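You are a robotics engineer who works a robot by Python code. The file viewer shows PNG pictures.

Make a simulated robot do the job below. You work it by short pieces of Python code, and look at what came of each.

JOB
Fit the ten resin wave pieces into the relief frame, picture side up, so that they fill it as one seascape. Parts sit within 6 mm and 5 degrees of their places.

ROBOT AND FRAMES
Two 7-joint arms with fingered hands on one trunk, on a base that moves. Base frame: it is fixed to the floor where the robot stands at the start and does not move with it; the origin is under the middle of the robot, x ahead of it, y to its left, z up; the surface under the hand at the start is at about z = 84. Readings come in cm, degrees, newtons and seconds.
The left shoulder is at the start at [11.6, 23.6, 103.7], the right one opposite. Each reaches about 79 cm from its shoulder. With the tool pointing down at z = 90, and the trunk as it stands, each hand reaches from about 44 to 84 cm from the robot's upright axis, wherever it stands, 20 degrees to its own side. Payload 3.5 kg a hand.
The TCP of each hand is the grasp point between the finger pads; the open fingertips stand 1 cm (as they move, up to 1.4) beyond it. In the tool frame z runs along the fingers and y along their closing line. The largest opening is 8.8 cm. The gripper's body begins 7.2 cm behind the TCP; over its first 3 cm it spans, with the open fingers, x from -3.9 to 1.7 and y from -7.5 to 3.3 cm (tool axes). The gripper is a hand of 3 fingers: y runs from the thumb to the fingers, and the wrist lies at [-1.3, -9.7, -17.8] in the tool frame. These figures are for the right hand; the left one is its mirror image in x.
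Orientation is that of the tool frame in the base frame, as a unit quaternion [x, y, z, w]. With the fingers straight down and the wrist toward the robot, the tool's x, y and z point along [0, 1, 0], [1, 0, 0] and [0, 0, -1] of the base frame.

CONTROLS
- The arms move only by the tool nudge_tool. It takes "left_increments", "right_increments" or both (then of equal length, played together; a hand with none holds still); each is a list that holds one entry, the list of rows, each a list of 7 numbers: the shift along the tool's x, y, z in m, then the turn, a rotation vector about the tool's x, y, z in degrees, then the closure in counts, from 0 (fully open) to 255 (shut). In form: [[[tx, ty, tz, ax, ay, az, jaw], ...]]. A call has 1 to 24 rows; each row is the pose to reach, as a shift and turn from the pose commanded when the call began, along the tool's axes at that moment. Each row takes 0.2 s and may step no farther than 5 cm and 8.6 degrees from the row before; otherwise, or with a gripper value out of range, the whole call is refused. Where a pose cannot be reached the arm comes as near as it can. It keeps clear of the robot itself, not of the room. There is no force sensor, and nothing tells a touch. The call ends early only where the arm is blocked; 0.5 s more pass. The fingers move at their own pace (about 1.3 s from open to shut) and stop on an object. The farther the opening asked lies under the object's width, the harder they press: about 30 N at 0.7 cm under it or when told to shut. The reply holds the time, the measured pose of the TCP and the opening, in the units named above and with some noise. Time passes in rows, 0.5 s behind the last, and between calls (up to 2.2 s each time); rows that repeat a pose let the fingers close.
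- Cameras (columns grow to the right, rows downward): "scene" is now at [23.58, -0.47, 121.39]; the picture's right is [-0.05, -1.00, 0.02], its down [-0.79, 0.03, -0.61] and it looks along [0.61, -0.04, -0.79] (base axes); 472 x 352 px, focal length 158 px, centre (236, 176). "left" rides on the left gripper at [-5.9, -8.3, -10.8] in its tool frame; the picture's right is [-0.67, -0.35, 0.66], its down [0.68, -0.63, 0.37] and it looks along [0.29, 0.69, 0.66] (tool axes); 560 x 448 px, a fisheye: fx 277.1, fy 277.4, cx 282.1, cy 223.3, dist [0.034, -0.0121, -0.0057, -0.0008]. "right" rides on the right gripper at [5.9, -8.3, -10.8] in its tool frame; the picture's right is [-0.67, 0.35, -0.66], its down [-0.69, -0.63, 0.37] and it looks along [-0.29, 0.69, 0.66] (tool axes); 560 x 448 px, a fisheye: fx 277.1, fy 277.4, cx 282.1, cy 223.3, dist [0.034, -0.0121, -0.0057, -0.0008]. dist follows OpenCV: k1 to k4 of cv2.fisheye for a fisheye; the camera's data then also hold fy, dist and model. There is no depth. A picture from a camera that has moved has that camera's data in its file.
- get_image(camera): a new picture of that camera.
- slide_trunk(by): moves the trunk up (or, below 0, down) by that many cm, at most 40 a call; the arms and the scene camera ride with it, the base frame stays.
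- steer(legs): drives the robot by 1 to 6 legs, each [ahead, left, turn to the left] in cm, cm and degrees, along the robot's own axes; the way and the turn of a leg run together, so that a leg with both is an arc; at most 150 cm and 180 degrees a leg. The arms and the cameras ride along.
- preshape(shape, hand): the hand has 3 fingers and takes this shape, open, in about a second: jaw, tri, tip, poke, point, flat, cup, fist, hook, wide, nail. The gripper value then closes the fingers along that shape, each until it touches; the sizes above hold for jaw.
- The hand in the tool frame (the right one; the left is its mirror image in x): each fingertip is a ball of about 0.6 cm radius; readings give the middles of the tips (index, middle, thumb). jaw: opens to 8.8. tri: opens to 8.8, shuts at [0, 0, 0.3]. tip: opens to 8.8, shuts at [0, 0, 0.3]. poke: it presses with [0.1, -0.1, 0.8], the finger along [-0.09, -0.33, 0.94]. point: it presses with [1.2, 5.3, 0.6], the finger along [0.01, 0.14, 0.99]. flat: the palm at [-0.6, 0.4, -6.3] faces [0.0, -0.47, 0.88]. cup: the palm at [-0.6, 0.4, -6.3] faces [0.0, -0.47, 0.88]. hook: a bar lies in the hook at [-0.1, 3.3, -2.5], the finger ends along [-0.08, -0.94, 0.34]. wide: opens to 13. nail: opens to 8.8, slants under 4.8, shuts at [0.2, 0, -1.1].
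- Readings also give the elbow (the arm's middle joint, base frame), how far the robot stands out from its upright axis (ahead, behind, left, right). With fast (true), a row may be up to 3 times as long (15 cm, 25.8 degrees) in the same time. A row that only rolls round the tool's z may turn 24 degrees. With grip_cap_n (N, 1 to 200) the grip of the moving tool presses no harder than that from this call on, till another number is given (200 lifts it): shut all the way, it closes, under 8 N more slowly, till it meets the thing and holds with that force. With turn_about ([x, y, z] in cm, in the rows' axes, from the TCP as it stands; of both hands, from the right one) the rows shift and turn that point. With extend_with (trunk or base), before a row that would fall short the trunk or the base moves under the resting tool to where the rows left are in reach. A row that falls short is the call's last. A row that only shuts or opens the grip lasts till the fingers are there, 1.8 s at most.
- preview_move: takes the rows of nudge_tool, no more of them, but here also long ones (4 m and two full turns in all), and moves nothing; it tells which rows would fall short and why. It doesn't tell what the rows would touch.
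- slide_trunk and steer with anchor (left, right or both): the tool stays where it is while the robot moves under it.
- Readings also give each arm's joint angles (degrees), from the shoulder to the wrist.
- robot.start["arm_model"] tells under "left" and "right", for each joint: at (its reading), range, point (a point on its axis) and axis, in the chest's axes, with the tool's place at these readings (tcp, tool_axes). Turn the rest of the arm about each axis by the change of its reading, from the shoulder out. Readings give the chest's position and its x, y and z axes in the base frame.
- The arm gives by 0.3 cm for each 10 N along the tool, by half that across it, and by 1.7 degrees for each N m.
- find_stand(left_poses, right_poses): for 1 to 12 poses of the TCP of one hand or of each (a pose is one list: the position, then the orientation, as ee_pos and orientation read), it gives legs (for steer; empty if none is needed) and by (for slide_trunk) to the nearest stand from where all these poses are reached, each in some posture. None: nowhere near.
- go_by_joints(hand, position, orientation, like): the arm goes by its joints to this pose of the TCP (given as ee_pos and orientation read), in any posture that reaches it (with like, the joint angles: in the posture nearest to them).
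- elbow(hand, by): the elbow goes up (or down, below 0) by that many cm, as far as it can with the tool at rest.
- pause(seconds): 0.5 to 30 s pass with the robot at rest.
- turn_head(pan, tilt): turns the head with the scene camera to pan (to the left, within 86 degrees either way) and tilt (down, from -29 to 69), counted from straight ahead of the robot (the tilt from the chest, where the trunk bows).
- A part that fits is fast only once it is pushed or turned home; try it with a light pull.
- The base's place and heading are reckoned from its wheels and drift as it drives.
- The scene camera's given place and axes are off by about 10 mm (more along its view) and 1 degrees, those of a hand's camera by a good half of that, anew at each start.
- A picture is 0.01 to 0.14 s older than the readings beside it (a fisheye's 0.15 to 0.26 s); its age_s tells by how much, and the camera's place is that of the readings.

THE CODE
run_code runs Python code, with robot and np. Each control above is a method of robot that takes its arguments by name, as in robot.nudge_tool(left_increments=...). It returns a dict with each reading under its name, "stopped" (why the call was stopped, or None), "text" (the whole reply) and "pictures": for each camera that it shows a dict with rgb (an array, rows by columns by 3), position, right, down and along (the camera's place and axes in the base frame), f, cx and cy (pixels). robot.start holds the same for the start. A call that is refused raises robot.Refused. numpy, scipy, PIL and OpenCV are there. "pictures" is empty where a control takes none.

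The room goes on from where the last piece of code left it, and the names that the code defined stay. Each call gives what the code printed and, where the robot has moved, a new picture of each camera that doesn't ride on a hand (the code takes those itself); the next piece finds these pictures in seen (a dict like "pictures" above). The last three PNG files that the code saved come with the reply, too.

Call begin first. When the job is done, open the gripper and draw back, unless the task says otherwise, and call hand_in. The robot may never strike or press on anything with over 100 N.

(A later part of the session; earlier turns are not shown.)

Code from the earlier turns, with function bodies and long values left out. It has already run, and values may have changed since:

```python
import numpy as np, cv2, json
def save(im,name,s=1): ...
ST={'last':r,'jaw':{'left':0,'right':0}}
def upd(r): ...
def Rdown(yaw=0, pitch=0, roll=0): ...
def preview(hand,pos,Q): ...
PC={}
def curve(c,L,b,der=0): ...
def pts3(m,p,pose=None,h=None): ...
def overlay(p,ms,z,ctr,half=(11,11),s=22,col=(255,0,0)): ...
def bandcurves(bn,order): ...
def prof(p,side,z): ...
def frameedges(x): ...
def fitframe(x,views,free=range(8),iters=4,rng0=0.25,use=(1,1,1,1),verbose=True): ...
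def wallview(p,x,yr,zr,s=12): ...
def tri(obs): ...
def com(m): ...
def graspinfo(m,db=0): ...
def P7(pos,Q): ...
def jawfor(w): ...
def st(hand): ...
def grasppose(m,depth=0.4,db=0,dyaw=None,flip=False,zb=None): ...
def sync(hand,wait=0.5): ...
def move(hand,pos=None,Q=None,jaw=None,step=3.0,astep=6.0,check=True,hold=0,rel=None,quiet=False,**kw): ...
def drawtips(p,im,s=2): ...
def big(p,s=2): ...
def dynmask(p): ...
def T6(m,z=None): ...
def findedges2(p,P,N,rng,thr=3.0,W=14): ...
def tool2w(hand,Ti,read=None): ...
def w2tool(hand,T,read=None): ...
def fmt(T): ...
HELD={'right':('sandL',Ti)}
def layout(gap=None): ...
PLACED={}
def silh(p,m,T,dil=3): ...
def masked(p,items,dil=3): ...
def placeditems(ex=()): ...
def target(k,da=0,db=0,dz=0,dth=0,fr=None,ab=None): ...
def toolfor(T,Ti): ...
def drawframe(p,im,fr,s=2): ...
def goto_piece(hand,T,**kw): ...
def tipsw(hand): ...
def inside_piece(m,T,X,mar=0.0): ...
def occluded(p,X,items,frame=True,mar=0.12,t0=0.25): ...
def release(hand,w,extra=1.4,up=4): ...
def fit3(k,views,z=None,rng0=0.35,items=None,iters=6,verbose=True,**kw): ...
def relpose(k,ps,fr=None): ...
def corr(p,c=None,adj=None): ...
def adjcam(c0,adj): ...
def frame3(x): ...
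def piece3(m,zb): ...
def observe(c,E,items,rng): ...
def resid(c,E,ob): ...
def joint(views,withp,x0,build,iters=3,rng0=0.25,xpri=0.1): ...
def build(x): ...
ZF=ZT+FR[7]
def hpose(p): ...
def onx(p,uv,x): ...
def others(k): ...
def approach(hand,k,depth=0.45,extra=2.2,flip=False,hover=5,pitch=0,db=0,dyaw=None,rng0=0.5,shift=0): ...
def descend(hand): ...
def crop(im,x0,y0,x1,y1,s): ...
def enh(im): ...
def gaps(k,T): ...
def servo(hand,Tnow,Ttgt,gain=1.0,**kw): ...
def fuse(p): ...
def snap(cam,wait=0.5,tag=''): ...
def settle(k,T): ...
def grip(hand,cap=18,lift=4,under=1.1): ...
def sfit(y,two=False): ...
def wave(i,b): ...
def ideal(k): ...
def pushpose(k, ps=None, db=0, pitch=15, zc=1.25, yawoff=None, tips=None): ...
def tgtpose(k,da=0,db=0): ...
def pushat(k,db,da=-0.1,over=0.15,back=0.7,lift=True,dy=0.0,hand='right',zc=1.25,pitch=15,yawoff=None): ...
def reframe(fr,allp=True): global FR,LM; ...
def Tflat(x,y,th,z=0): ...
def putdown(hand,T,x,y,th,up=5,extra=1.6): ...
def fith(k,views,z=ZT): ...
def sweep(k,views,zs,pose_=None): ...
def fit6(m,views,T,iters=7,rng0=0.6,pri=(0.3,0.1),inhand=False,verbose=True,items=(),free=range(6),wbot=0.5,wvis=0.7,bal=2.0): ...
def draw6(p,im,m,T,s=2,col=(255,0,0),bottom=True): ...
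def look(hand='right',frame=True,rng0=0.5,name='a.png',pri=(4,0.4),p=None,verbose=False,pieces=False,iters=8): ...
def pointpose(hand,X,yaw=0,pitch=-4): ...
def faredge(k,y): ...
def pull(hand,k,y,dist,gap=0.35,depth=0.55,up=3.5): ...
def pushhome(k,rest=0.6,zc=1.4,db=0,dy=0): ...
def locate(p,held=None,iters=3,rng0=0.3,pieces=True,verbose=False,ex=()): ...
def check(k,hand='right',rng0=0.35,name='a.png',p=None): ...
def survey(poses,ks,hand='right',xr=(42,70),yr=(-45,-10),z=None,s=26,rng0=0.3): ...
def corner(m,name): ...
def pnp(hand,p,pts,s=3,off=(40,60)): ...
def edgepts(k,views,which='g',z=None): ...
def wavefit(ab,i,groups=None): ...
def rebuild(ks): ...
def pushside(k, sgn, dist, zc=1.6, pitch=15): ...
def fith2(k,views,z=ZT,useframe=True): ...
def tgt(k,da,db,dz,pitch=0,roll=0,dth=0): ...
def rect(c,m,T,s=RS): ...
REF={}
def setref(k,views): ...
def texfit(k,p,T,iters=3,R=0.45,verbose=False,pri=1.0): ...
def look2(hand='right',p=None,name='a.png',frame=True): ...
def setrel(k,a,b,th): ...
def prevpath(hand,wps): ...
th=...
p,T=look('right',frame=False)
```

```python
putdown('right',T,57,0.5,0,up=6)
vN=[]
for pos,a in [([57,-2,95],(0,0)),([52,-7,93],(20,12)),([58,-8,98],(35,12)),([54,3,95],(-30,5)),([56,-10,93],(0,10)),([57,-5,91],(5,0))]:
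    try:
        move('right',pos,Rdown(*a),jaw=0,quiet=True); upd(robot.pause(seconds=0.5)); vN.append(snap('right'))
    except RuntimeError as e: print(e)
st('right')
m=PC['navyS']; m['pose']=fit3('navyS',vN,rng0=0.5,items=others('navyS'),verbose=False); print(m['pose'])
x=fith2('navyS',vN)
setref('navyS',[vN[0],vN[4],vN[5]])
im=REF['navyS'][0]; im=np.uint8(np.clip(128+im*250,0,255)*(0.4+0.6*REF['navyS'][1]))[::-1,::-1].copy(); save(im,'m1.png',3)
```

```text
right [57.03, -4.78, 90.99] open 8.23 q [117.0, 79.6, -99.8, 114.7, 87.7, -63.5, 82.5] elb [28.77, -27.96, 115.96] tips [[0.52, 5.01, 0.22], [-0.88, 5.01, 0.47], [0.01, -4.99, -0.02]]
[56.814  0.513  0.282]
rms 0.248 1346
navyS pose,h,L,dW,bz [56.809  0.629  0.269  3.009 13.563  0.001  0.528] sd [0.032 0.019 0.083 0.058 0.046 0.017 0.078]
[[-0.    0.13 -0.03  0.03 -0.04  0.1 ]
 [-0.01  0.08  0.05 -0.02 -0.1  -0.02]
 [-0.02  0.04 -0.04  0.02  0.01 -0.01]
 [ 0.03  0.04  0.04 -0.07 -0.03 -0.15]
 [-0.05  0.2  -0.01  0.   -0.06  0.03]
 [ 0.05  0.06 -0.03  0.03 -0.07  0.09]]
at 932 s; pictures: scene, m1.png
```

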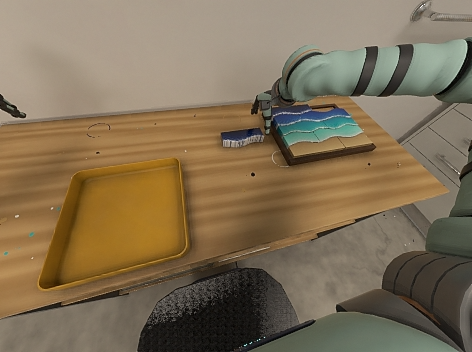

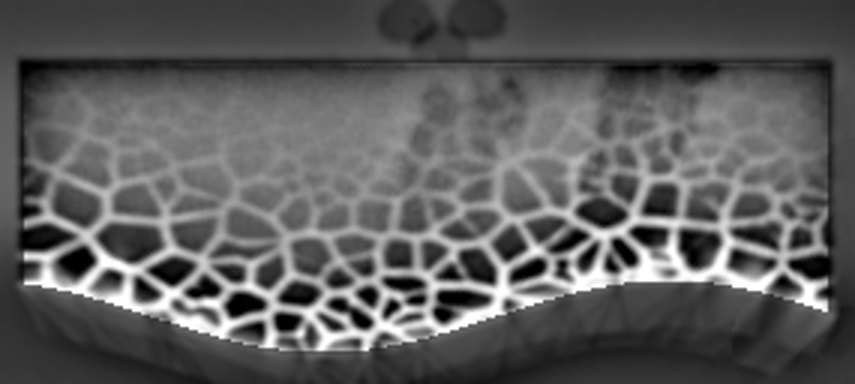

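```python
move('right',[57,-3,95],Rdown(0,0))
r=upd(robot.elbow(hand='right',by=-4)); sync('right')
p=approach('right','navyS',depth=0.32,db=0.2,dyaw=4,hover=4); p=descend('right'); print(tipsw('right')); pD=p
q=dict(p); q.pop('adj',None); T1=texfit('navyS',q,T6(PC['navyS']),verbose=True); print(fmt(T1),PC['navyS']['pose'])
p=grip('right',cap=22,lift=1.2); upd(robot.pause(seconds=1.5)); p,T=look2(frame=False); print(tipsw('right'))
```

```text
navyS pose [56.831  0.489  0.113] d [ 0.018 -0.024 -0.169]
refit d [-0.005 -0.023  0.036] tcp err [ 0.025  0.042 -0.02 ]
[[60.666  1.633 86.684]
 [60.724  0.163 86.711]
 [52.461  0.447 86.787]]
n 101 rms 0.16 b -0.8 6.0 x [ 0.04  0.01 -0.01  0.14  0.01  0.27]
[56.87  0.48 83.99] zyx [0.42 0.01 0.14] [56.826  0.467  0.149]
closed [56.81  0.53 84.  ] zyx [0.36 0.   0.  ] open 3.99
v247 navyS: [56.73  0.59 85.09] zyx [-0.02  1.51 -0.33] open 4.02 slip [0.01 0.01 0.1 ] [-0.4  1.4 -0.4]
right [56.46, 0.88, 88.2] open 4.02 q [101.4, 69.9, -83.2, 115.8, 82.0, -77.0, 96.0] elb [32.87, -26.14, 111.23] tips [[0.35, 2.72, 0.39], [-0.89, 2.74, 0.32], [0.01, -2.79, 0.32]]
n 99 rms 0.11 b -0.8 6.0 x [-0.09 -0.02  0.02  0.09 -1.49 -0.08]
  slip [-0.02 -0.01 -0.02] [ 0.1 -1.5 -0.1]
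v248 navyS: [56.73  0.57 85.1 ] zyx [-0.09  0.02 -0.24] open 4.04 slip [0. 0. 0.] [0. 0. 0.]
    corner z (nl,fl,nr,fr) [-0.33 -0.33 -0.27 -0.28]
[[59.114  1.577 87.71 ]
 [59.267  0.194 87.857]
 [53.685  0.685 87.882]]
at 945 s; pictures: scene, b.png, a.png
```

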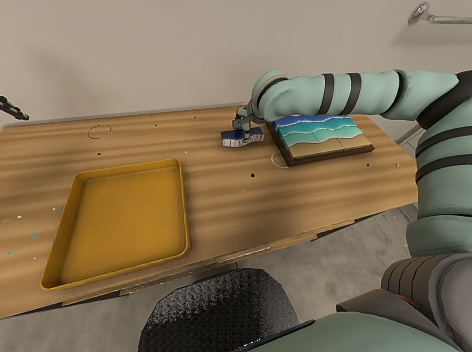

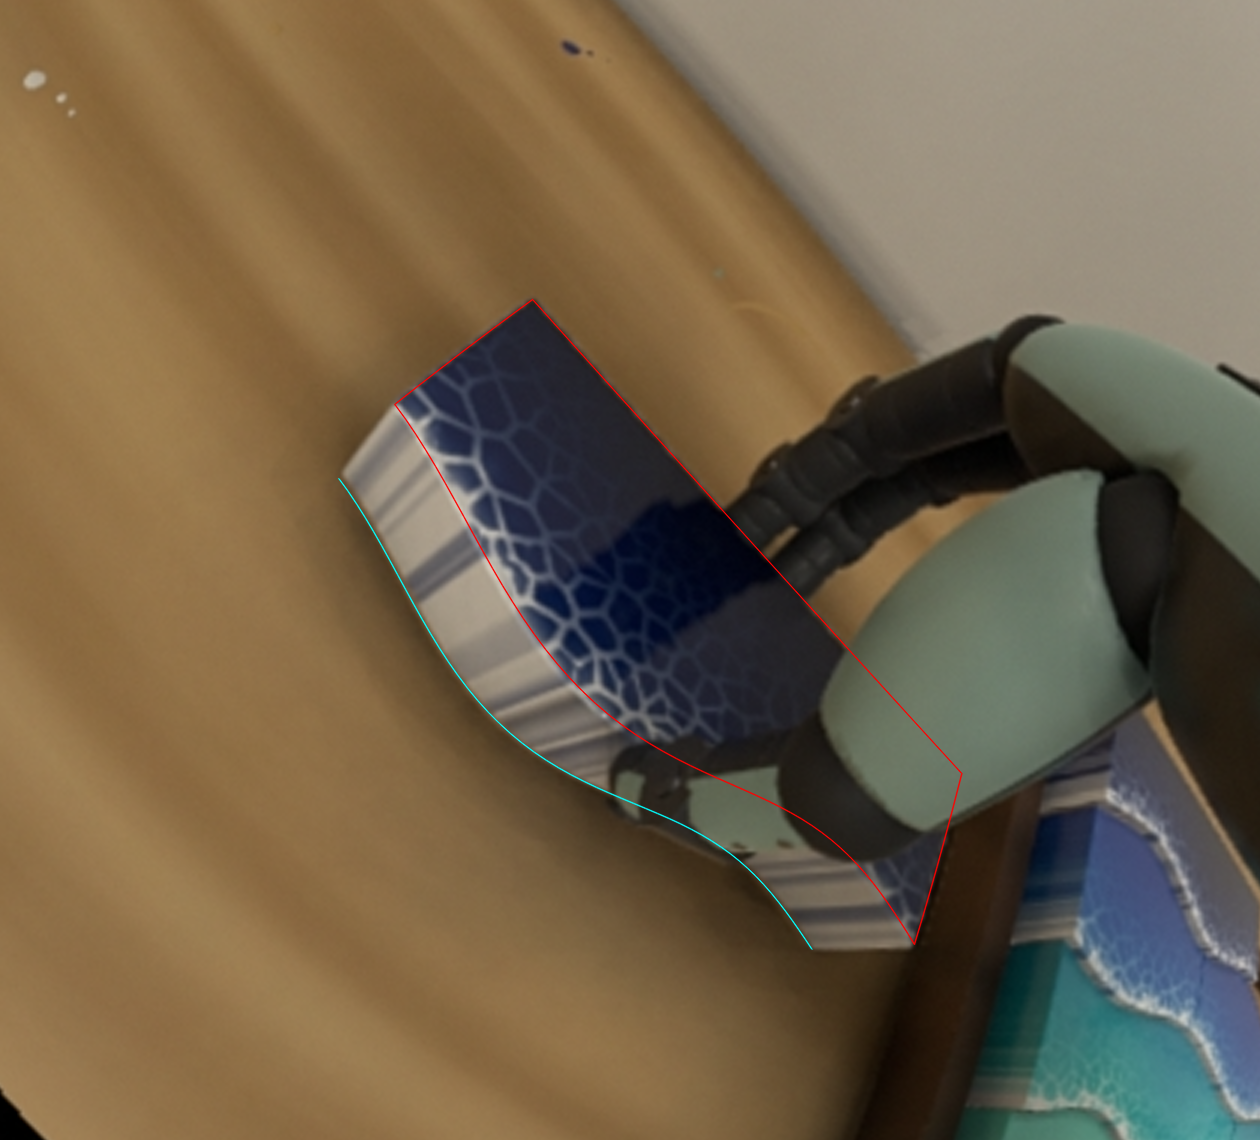

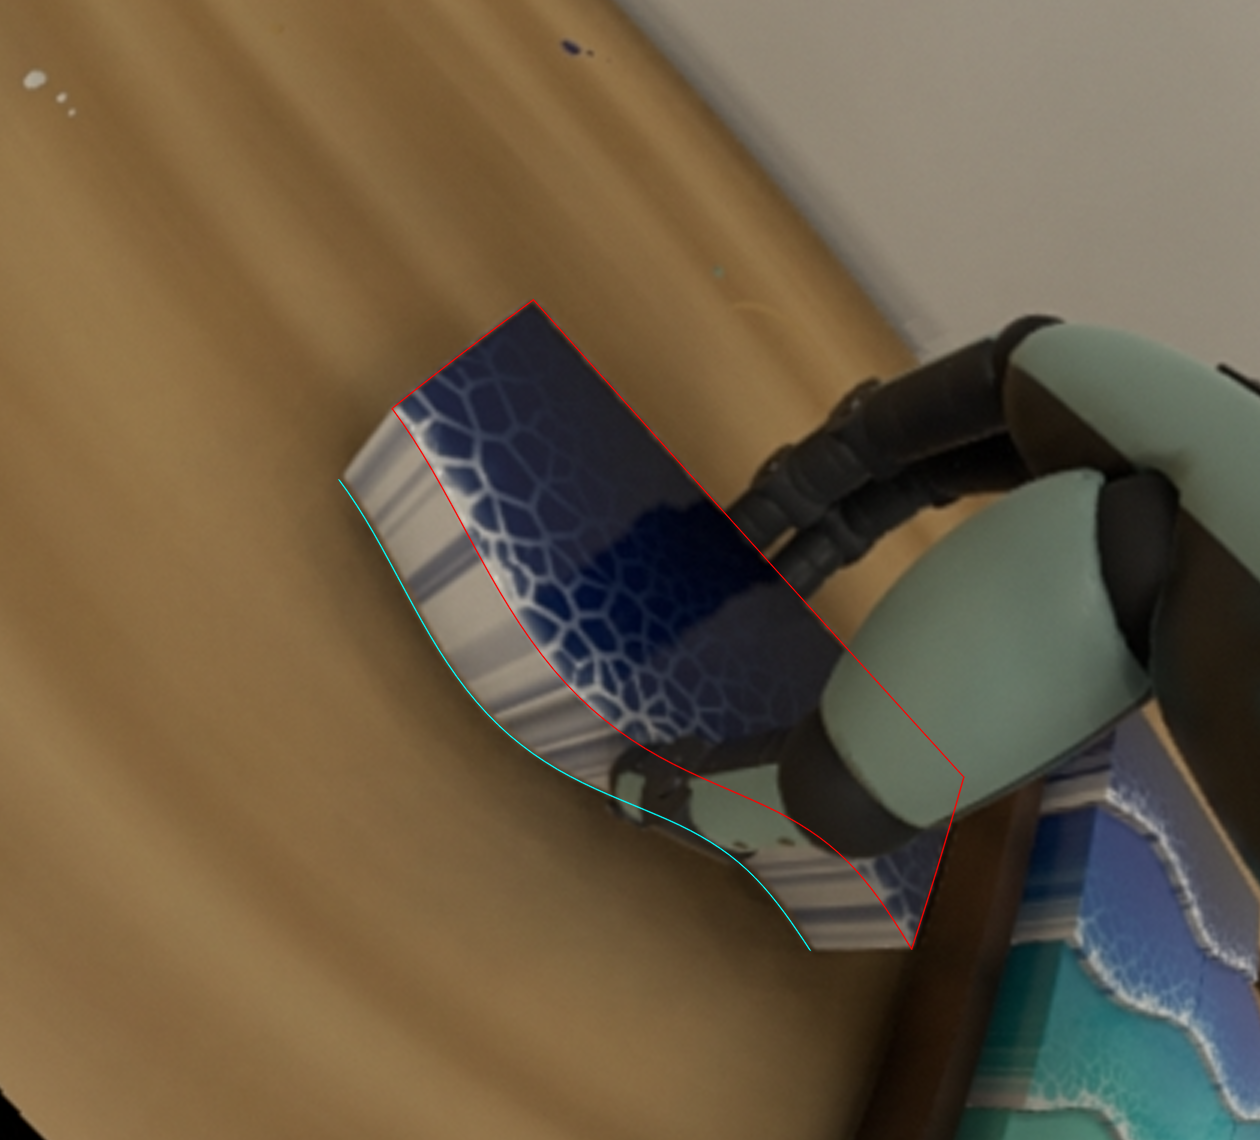

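```python
move('right',rel=[0,0,5.0],step=1.0)
goto_piece('right',tgt('navyS',0.45,-0.5,4.6,pitch=1),step=1.5,astep=3); st('right')
p,T=look2(name=None)
servo('right',T,tgt('navyS',0.4,-0.5,1.6,pitch=2,roll=0),step=0.6)
p,T=look2()
```

```text
right [65.35, -35.52, 92.95] open 4.06 q [87.5, 80.8, -68.3, 52.1, 124.2, -67.9, 3.8] elb [27.73, -30.94, 109.37] tips [[0.5, 2.69, 0.47], [-0.89, 2.74, 0.32], [0.01, -2.79, 0.32]]
n 92 rms 0.33 b -0.8 6.0 x [ 0.01  0.01 -0.01  0.21  0.15  0.13]
  slip [ 0.02 -0.    0.01] [0.2 0.1 0.1]
v249 navyS: piece-LAY [ 0.51 -0.47] z 4.42 yaw 0.31 pitch 1.09 roll -0.05 | adj [-0.03 -0.07 -0.08 -0.11 -0.02 -0.01] tcp-cmd [ 0.06  0.02 -0.17] open 4.06 tipz [6.98 7.12 7.23] slip [0. 0. 0.] [0. 0. 0.]
    gaps {'far': -0.45, 'right': -0.4, 'blueL': 0.63, 'navyL': 0.5}
    corner z (nl,fl,nr,fr) [4.45 4.37 4.47 4.39]
n 94 rms 0.21 b -0.8 6.0 x [-0.    0.01  0.    0.12  0.15  0.06]
  slip [ 0.01 -0.01 -0.  ] [0.1 0.1 0.1]
v250 navyS: piece-LAY [ 0.36 -0.42] z 1.67 yaw -0.09 pitch 2.10 roll 0.42 | adj [-0.02  0.01 -0.04  0.01  0.09 -0.01] tcp-cmd [ 0.02  0.07 -0.1 ] open 4.06 tipz [4.19 4.33 4.52] slip [0. 0. 0.] [0. 0. 0.]
    gaps {'far': -0.27, 'right': -0.34, 'blueL': 0.5, 'navyL': 0.46}
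    corner z (nl,fl,nr,fr) [1.78 1.64 1.7  1.54]
at 956 s; pictures: scene, a.png
```

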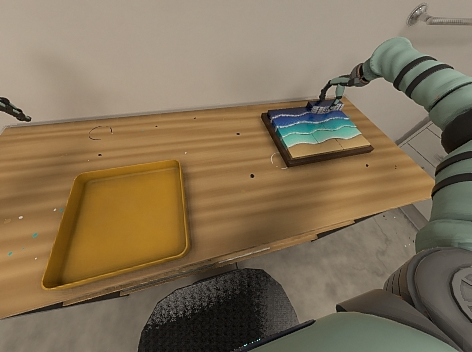

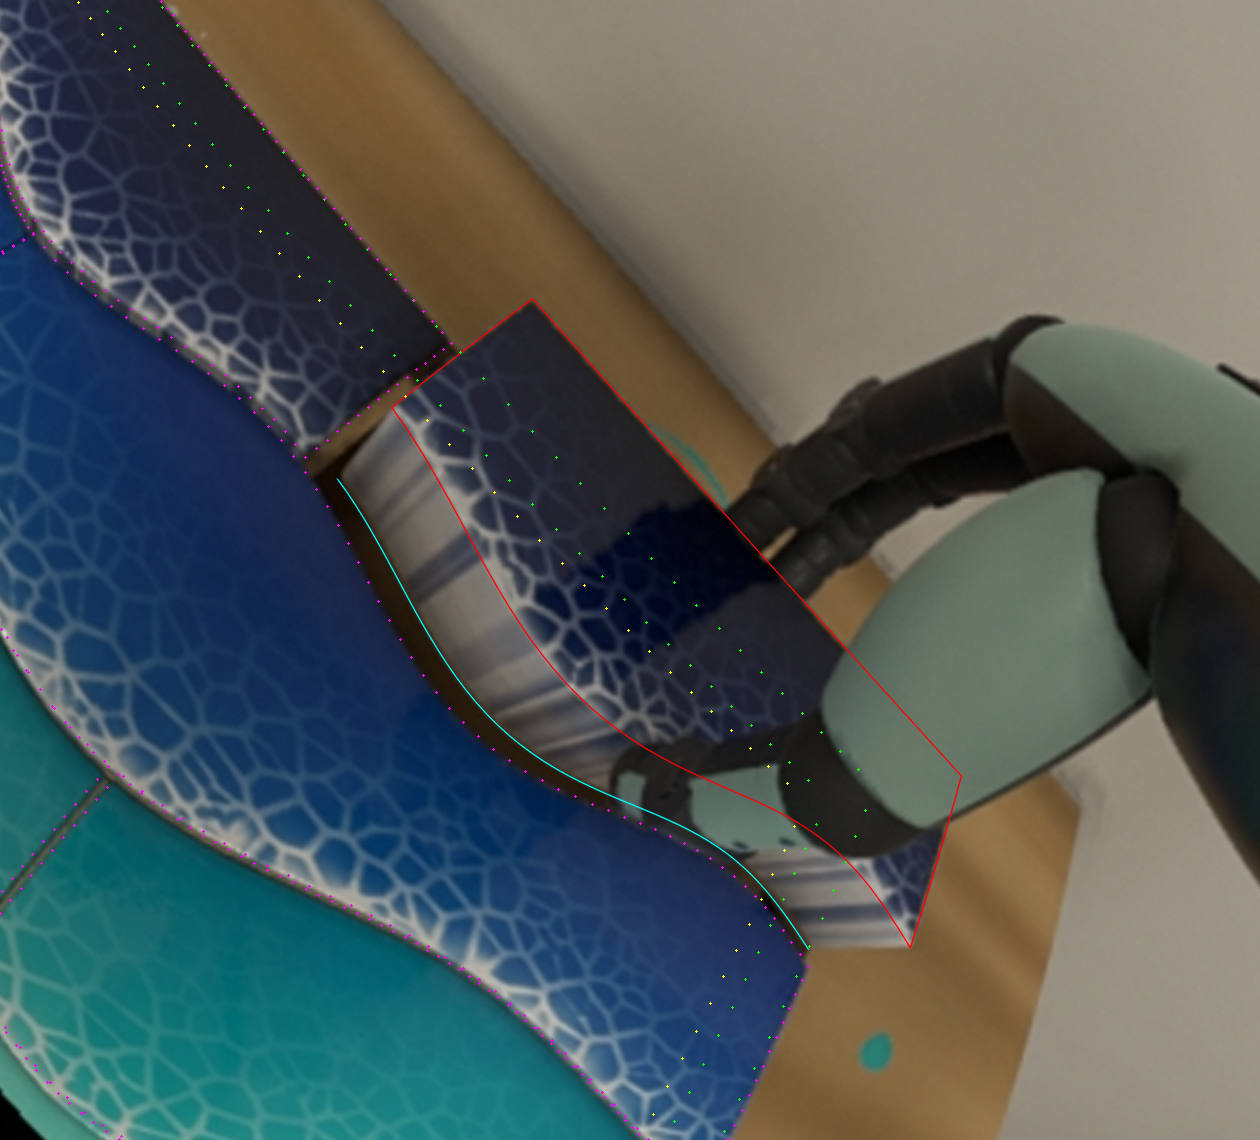

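```python
servo('right',T,tgt('navyS',-0.13,0.05,1.25,pitch=2.2,roll=0),step=0.2)
p,T=look2()
```

```text
n 96 rms 0.26 b -0.8 6.0 x [-0.01  0.02  0.02  0.14 -0.39  0.22]
  slip [ 0.02  0.01 -0.02] [ 0.1 -0.4  0.2]
v251 navyS: piece-LAY [-0.17  0.02] z 1.22 yaw 0.11 pitch 2.40 roll 0.20 | adj [-0.08  0.04 -0.1   0.05  0.1   0.05] tcp-cmd [ 0.    0.02 -0.15] open 4.05 tipz [3.9  3.88 4.09] slip [0. 0. 0.] [0. 0. 0.]
    gaps {'far': 0.27, 'right': 0.11, 'blueL': 0.11, 'navyL': 0.02}
    corner z (nl,fl,nr,fr) [1.31 1.15 1.28 1.1 ]
at 958 s; pictures: scene, a.png
```

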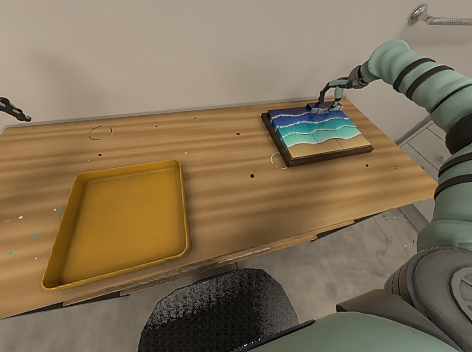

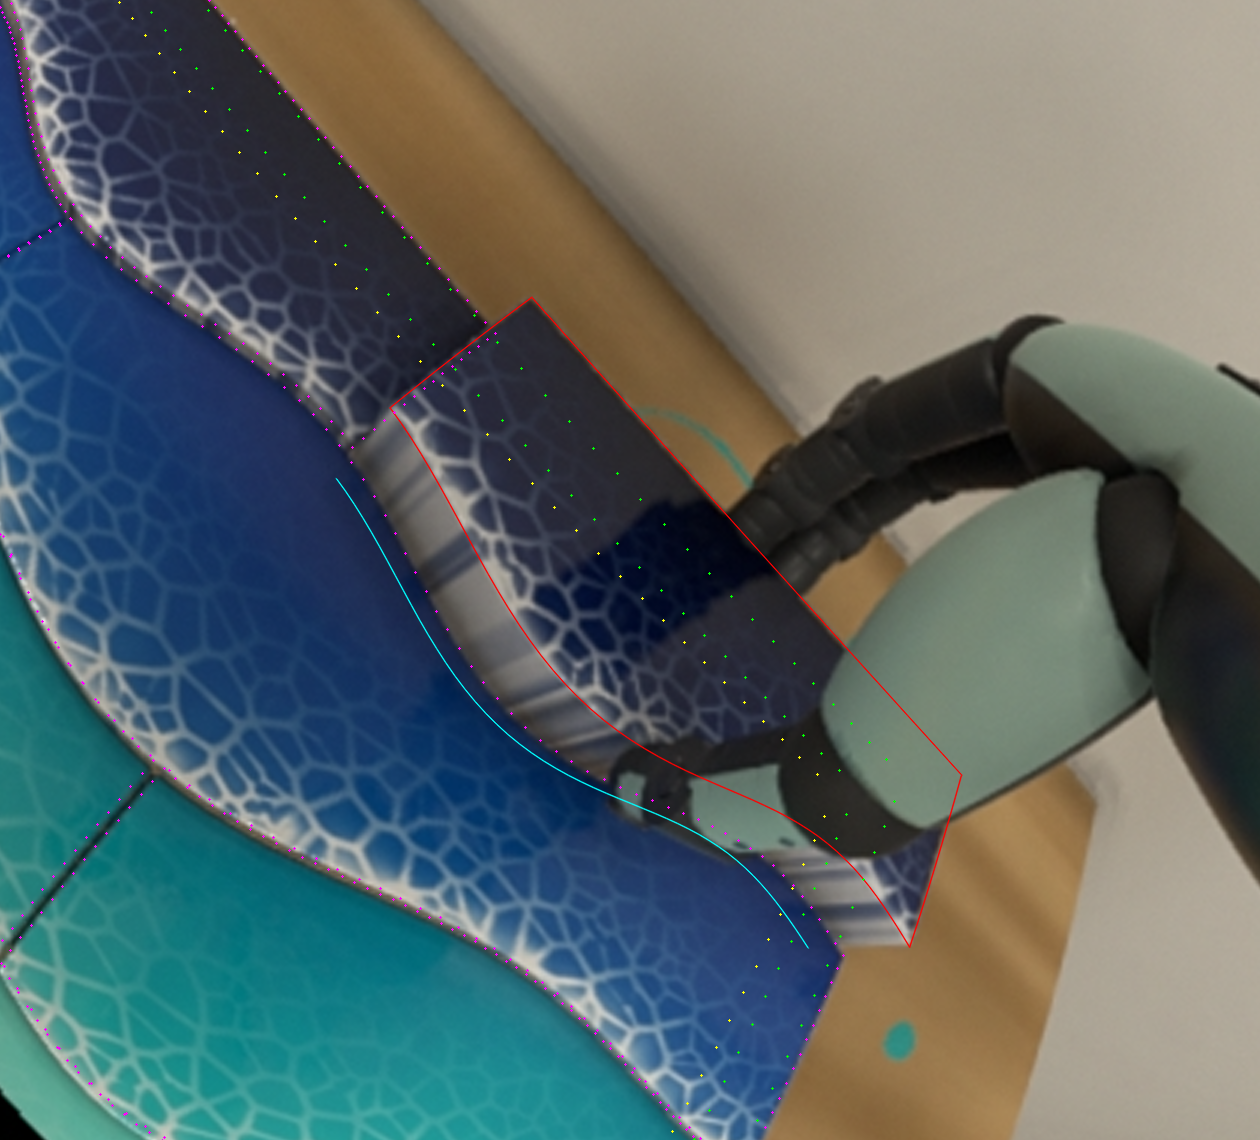

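```python
servo('right',T,tgt('navyS',-0.17,0.07,0.85,pitch=2.3,roll=0.3),step=0.15)
p,T=look2(name=None)
servo('right',T,tgt('navyS',-0.17,0.07,0.55,pitch=2.3,roll=0.3),step=0.15)
p,T=look2()
```

```text
n 94 rms 0.13 b -0.8 6.0 x [ 0.01 -0.    0.01  0.61  0.28 -0.67]
  slip [ 0.03 -0.01 -0.01] [ 0.6  0.3 -0.7]
v252 navyS: piece-LAY [-0.18  0.  ] z 0.93 yaw -0.58 pitch 2.15 roll 0.66 | adj [-0.01 -0.03 -0.04  0.   -0.   -0.01] tcp-cmd [-0.03 -0.06 -0.08] open 4.05 tipz [3.63 3.61 3.76] slip [0. 0. 0.] [0. 0. 0.]
    gaps {'far': 0.21, 'right': 0.07, 'blueL': 0.08, 'navyL': 0.05}
    corner z (nl,fl,nr,fr) [1.07 0.93 0.93 0.77]
n 94 rms 0.13 b -0.8 6.0 x [ 0.01 -0.03 -0.   -0.57  0.14 -0.13]
  slip [-0.06 -0.   -0.  ] [-0.6  0.1 -0.1]
v253 navyS: piece-LAY [-0.21  0.05] z 0.58 yaw -0.21 pitch 2.46 roll 0.15 | adj [-0.05  0.05 -0.11  0.07  0.08 -0.01] tcp-cmd [-0.06 -0.05 -0.05] open 4.09 tipz [3.22 3.25 3.42] slip [0. 0. 0.] [0. 0. 0.]
    gaps {'far': 0.28, 'right': 0.13, 'blueL': 0.08, 'navyL': 0.0}
    corner z (nl,fl,nr,fr) [0.66 0.5  0.65 0.46]
at 961 s; pictures: scene, a.png
```

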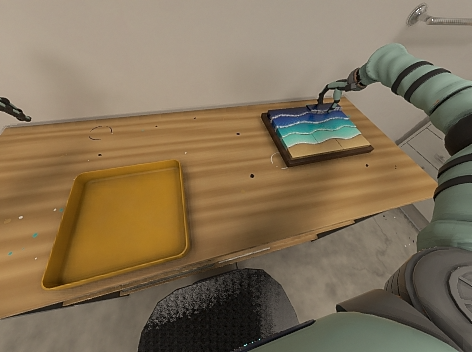

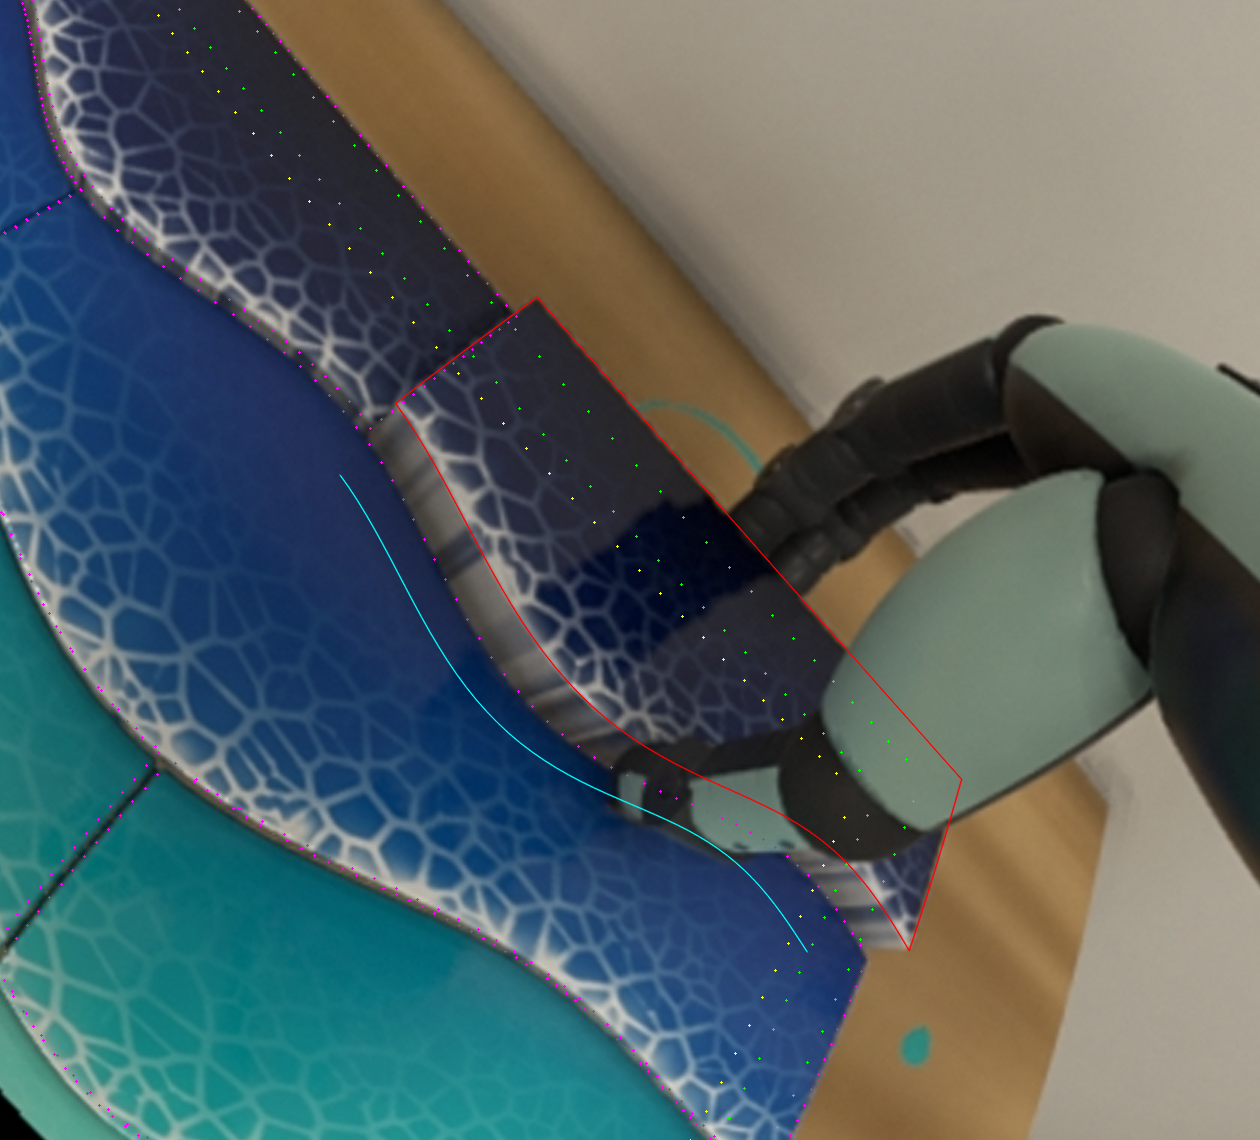

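```python
move('right',rel=[0,0,-0.08],step=0.1); p,T=look2(name=None)
move('right',jaw=jawfor(4.25),hold=3,quiet=True)
move('right',jaw=jawfor(4.85),hold=3,quiet=True); p,T=look2()
```

```text
n 94 rms 0.36 b -0.8 6.0 x [-0.    0.02 -0.    0.21 -0.09  0.18]
  slip [0.03 0.   0.  ] [ 0.2 -0.1  0.2]
v254 navyS: piece-LAY [-0.19  0.06] z 0.56 yaw -0.01 pitch 2.45 roll 0.33 | adj [-0.06  0.05 -0.11  0.08  0.08 -0.01] tcp-cmd [-0.05 -0.07  0.02] open 4.09 tipz [3.28 3.24 3.41] slip [0. 0. 0.] [0. 0. 0.]
    gaps {'far': 0.29, 'right': 0.14, 'blueL': 0.1, 'navyL': -0.01}
    corner z (nl,fl,nr,fr) [0.67 0.51 0.62 0.43]
n 100 rms 0.16 b -1.2 6.0 x [-0.17 -0.07 -0.48 -0.24 -2.36 -0.31]
  slip [-0.08 -0.03  0.49] [-0.2 -2.4 -0.3]
v255 navyS: piece-LAY [-0.25  0.05] z 0.06 yaw -0.26 pitch 0.03 roll 0.08 | adj [-0.    0.01 -0.13  0.07  0.04 -0.05] tcp-cmd [-0.06  0.02 -0.  ] open 5.18 tipz [3.15 3.18 3.42] slip [0. 0. 0.] [0. 0. 0.]
    gaps {'far': 0.32, 'right': 0.13, 'blueL': 0.04, 'navyL': -0.0}
    corner z (nl,fl,nr,fr) [0.07 0.07 0.05 0.05]
at 965 s; pictures: scene, a.png
```

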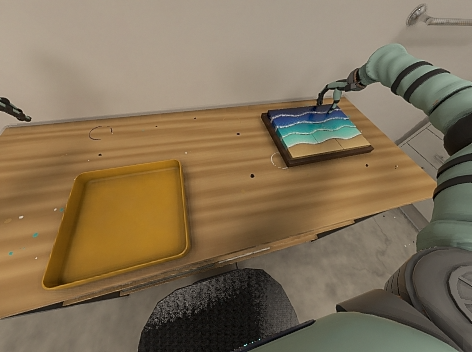

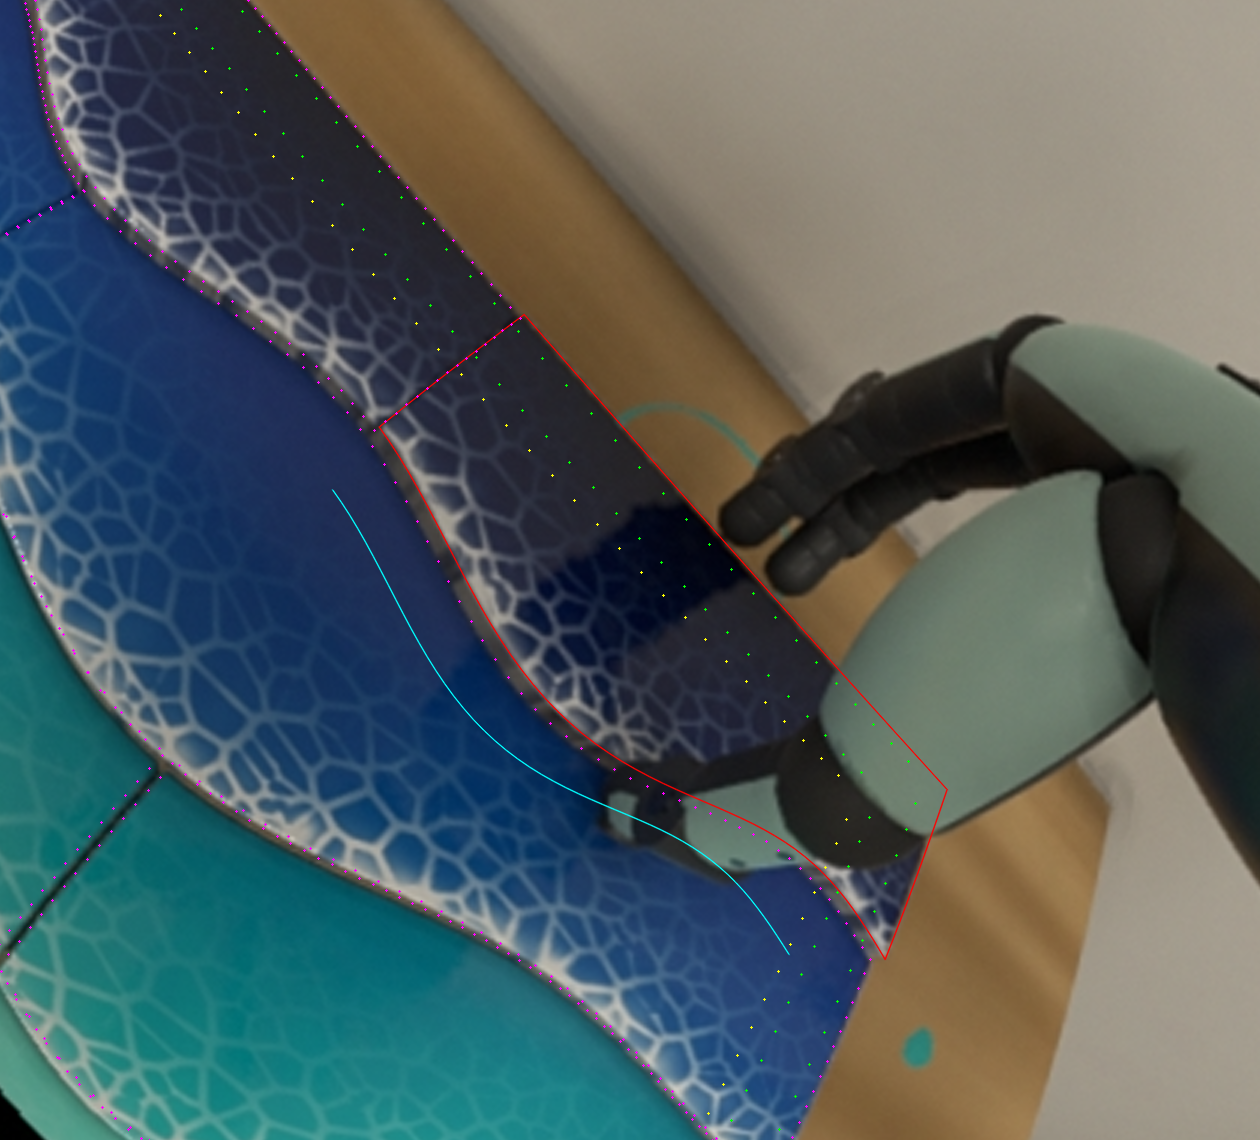

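```python
move('right',rel=[0,0,3],step=1.0); HELD.pop('right'); settle('navyS',T)
move('right',rel=[-3,0,4],jaw=0,hold=2)
old={k:PC[k]['pose'].copy() for k in PLACED}
vs=[]
for pos,a in [([58,-42,99],(0,15)),([55,-36,103],(0,15)),([52,-40,100],(10,5)),([54,-26,100],(0,12)),([50,-34,104],(0,0))]:
    try:
        move('right',pos,Rdown(*a),quiet=True); upd(robot.pause(seconds=0.5)); p=snap('right'); locate(p,pieces=False); vs.append(p)
    except RuntimeError as e: print(e)
new={k:fit3(k,vs,rng0=0.25,verbose=False) for k in PLACED}
for k in PLACED: print('%-6s'%k,'now',np.round(relpose(k,new[k]),2),' before',np.round(relpose(k,old[k]),2))
for k in ['navyL','navyS']:
    for p in vs[:3]:
        T1=texfit(k,p,T6(PC[k],ZF),pri=2); print(k,np.round(relpose(k,np.r_[T1[0][:2],T1[1].as_euler('ZYX',degrees=True)[0]]),2),fmt(T1))
print([np.round(p['adj'],2) for p in vs])
save(big(vs[1]),'a.png'); save(big(vs[-1]),'b.png')
```

```text
move err [ 0.12  0.1  -0.29] 0.31
move err [ 0.02  0.17 -0.29] 0.31
sandL  now [-0.02  0.08 -0.15]  before [-0.05  0.06  0.01]
sandS  now [-0.05 -0.04 -0.1 ]  before [-0.06 -0.05 -0.18]
aquaS  now [ 0.    0.07 -0.48]  before [-0.05  0.05 -0.22]
aquaL  now [-0.06 -0.05 -0.18]  before [-0.07 -0.05 -0.19]
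tealS  now [-0.05 -0.07 -1.45]  before [-0.14 -0.09 -0.3 ]
tealL  now [-0.06  0.04 -0.2 ]  before [-0.11  0.   -0.11]
blueS  now [0.05 0.11 0.15]  before [-0.21  0.05  0.12]
blueL  now [ 0.08  0.08 -0.08]  before [-0.22  0.11 -0.07]
navyL  now [-0.22  0.   -0.58]  before [-0.22 -0.03 -0.5 ]
navyS  now [-0.21  0.1  -0.56]  before [-0.25  0.05 -0.26]
navyL [-0.27 -0.1  -0.5 ] [ 64.73 -20.53  85.53] zyx [-0.61  0.13 -0.35]
navyL [-0.25 -0.07 -0.55] [ 64.75 -20.5   85.52] zyx [-0.65  0.19 -0.31]
navyL [-0.29 -0.03 -0.55] [ 64.71 -20.45  85.56] zyx [-0.66  0.45 -0.15]
navyS [-0.15  0.09 -0.36] [ 64.83 -35.33  85.38] zyx [-0.46 -0.26 -0.2 ]
navyS [-0.13  0.06 -0.45] [ 64.85 -35.37  85.35] zyx [-0.55 -0.14 -0.21]
navyS [-0.17  0.12 -0.47] [ 64.81 -35.31  85.43] zyx [-0.58  0.32 -0.14]
[array([ 0.  , -0.  , -0.05, -0.08, -0.03, -0.03]), array([ 0.03,  0.01, -0.01, -0.04, -0.09,  0.03]), array([-0.01, -0.04,  0.03, -0.05, -0.04, -0.02]), array([-0.02, -0.  , -0.04, -0.01,  0.04,  0.  ]), array([-0.07, -0.05,  0.02, -0.15,  0.07, -0.09])]
at 981 s; pictures: scene, a.png, b.png
```

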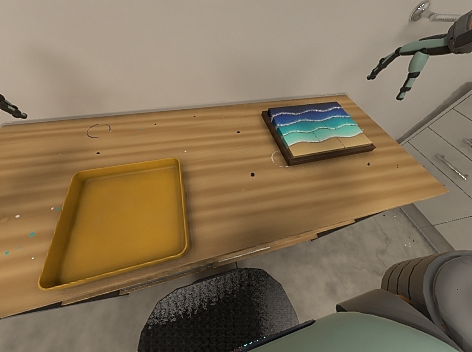

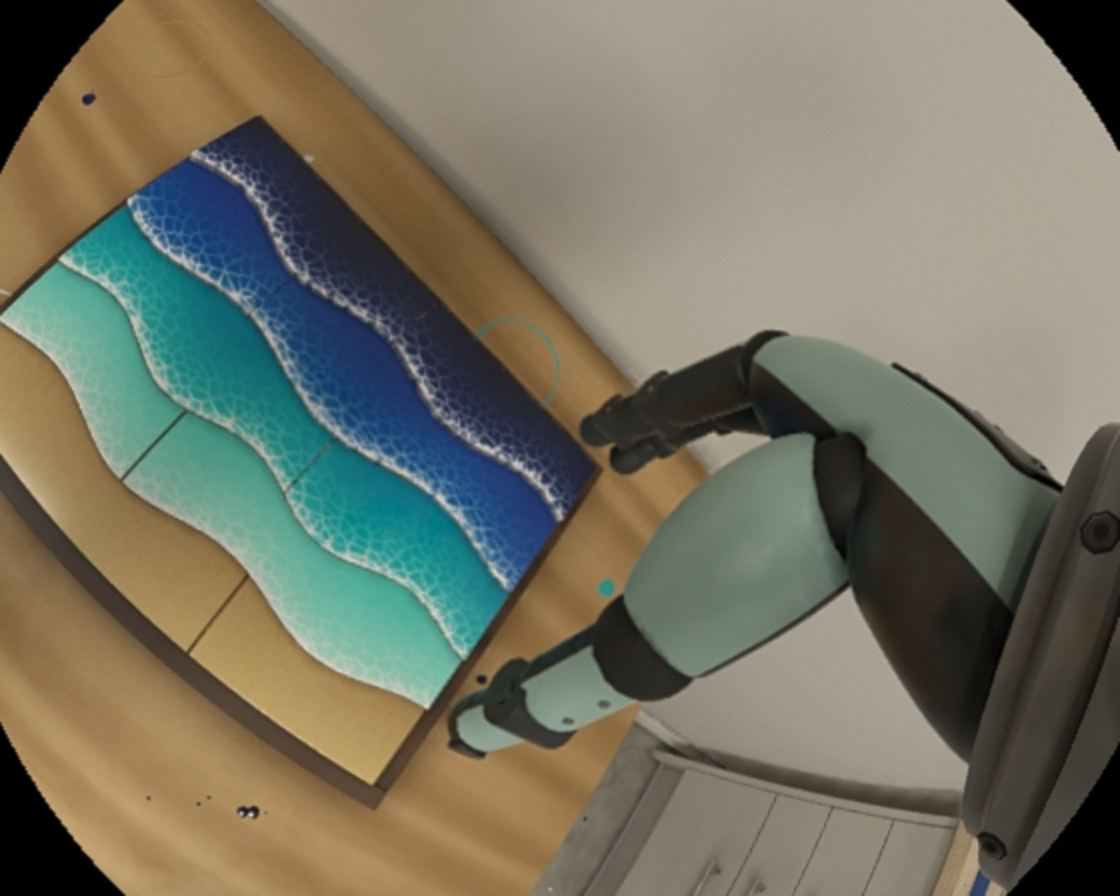

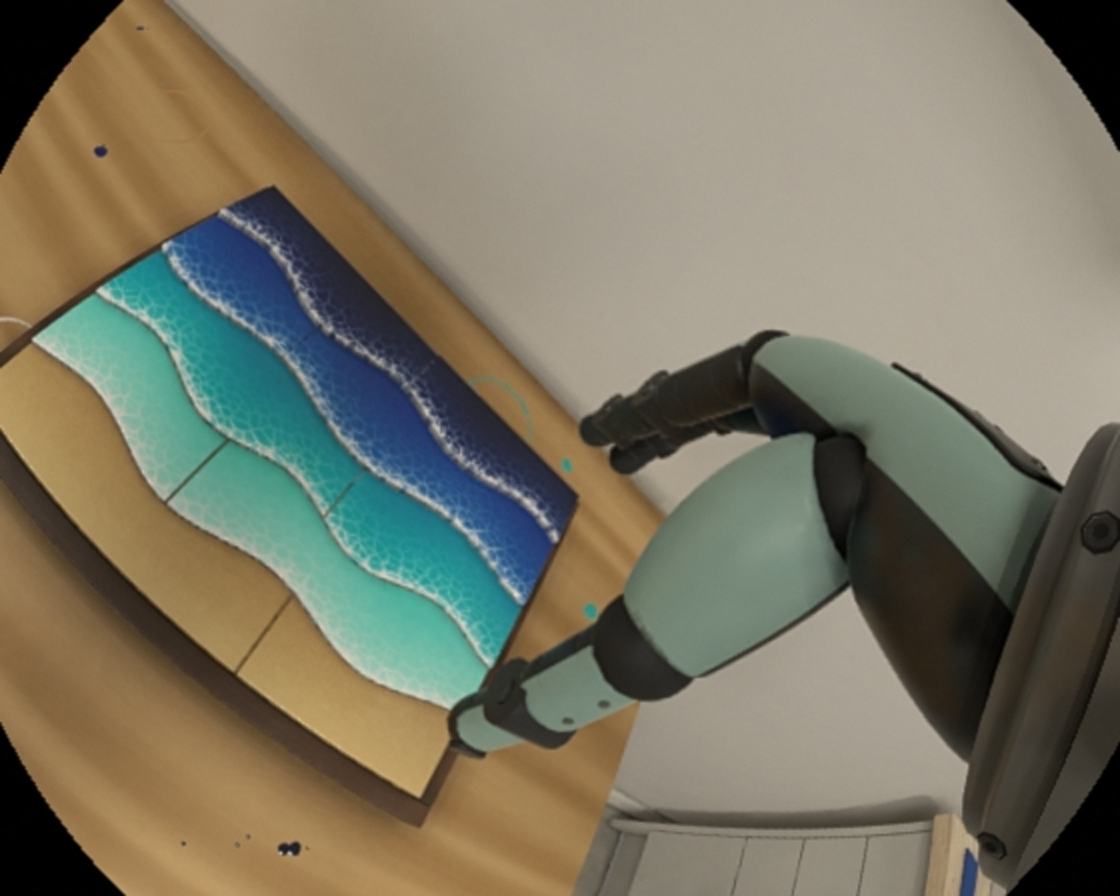

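```python
ims=[]
for pos,a in [([62,-45,96],(50,15)),([60,-20,100],(0,10)),([63,-8,94],(-50,10))]:
    try:
        move('right',pos,Rdown(*a),quiet=True); upd(robot.pause(seconds=0.5)); p=snap('right'); st('right')
        if a[0]: ims.append(crop(big(p,3),40,0,460,440,3))
    except RuntimeError as e: print(e)
for im,n in zip(ims,['a.png','b.png']): save(im,n,0.85)
```

```text
NOT MOVED: right hand would fall short: row 7, 8, 9 (row 7: the arm is stretched; short by 2.0 cm and 6.0 degrees; no clear posture reaches the last pose from here; it does with the base 20.0 cm ahead and 0.0 to the left; with extend_with the robot looks for a place from which the rows are in reach)
right fingertips at the last pose, as now bent (base frame): [[64.5, -41.2, 94.4], [65.7, -41.9, 94.3], [58.9, -48.7, 97.1]]
right [60.03, -19.97, 99.84] open 8.14 q [104.3, 85.5, -74.1, 85.7, 118.9, -88.4, 51.4] elb [26.52, -30.5, 114.16] tips [[0.51, 4.8, 0.32], [-0.88, 5.06, 0.26], [0.03, -5.02, 0.11]]
right [63.15, -7.94, 93.88] open 8.14 q [114.3, 62.4, -90.9, 84.3, 114.4, -105.6, 128.9] elb [34.82, -21.78, 115.18] tips [[0.51, 4.8, 0.32], [-0.88, 5.06, 0.26], [0.03, -5.02, 0.11]]
at 991 s; pictures: scene, a.png
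```

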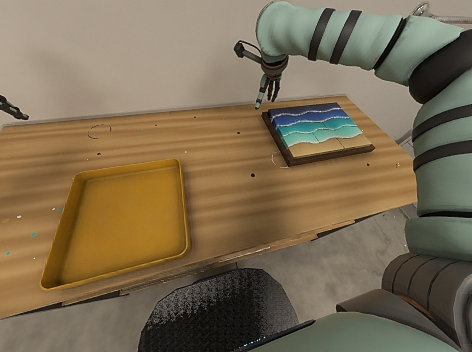

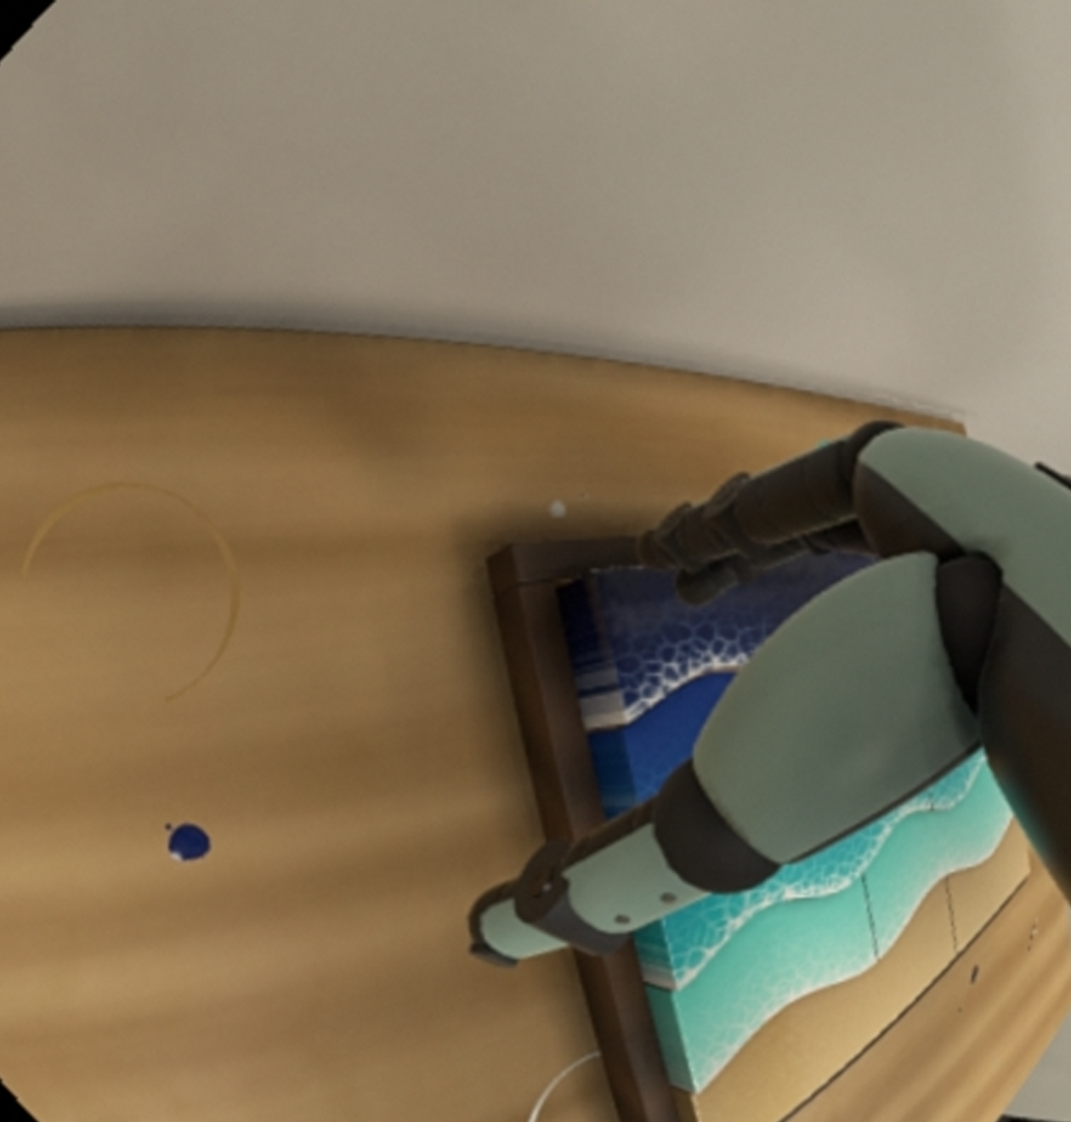

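```python
move('right',[55,-15,100],Rdown(-10,5),quiet=True)
for pos,a in [([52,-50,98],(15,10)),([50,-48,98],(5,10)),([52,-45,99],(0,10))]:
    if 'every row' in preview('right',pos,Rdown(*a))['text']:
        move('right',pos,Rdown(*a),quiet=True); upd(robot.pause(seconds=0.5)); p=snap('right'); st('right'); save(crop(big(p,3),0,0,440,440,3),'a.png',0.85); break
move('right',[46,-22,106],Rdown(0,0),quiet=True,jaw=0); st('right'); st('left')
upd(robot.pause(seconds=2))
s=snap('scene'); save(crop(big(s,6),240,80,400,185,6),'b.png')
```

```text
right [50.31, -48.09, 97.96] open 8.14 q [92.7, 98.4, -79.0, 48.2, 144.2, -87.9, -8.7] elb [20.06, -33.98, 113.46] tips [[0.51, 4.8, 0.32], [-0.88, 5.06, 0.26], [0.03, -5.02, 0.11]]
right [46.01, -21.9, 106.15] open 8.14 q [96.9, 116.0, -59.1, 117.4, 123.2, -83.4, 55.1] elb [10.98, -34.73, 116.48] tips [[0.51, 4.8, 0.32], [-0.88, 5.06, 0.26], [0.03, -5.02, 0.11]]
left [54.05, 51.71, 98.85] open 8.34 q [57.0, 88.9, -19.7, 106.0, 114.0, -85.7, 39.2] elb [20.88, 69.11, 107.66] tips [[-0.53, 4.88, 0.12], [0.92, 5.02, 0.28], [-0.02, -5.02, 0.1]]
at 1006 s; pictures: scene, a.png, b.png
```

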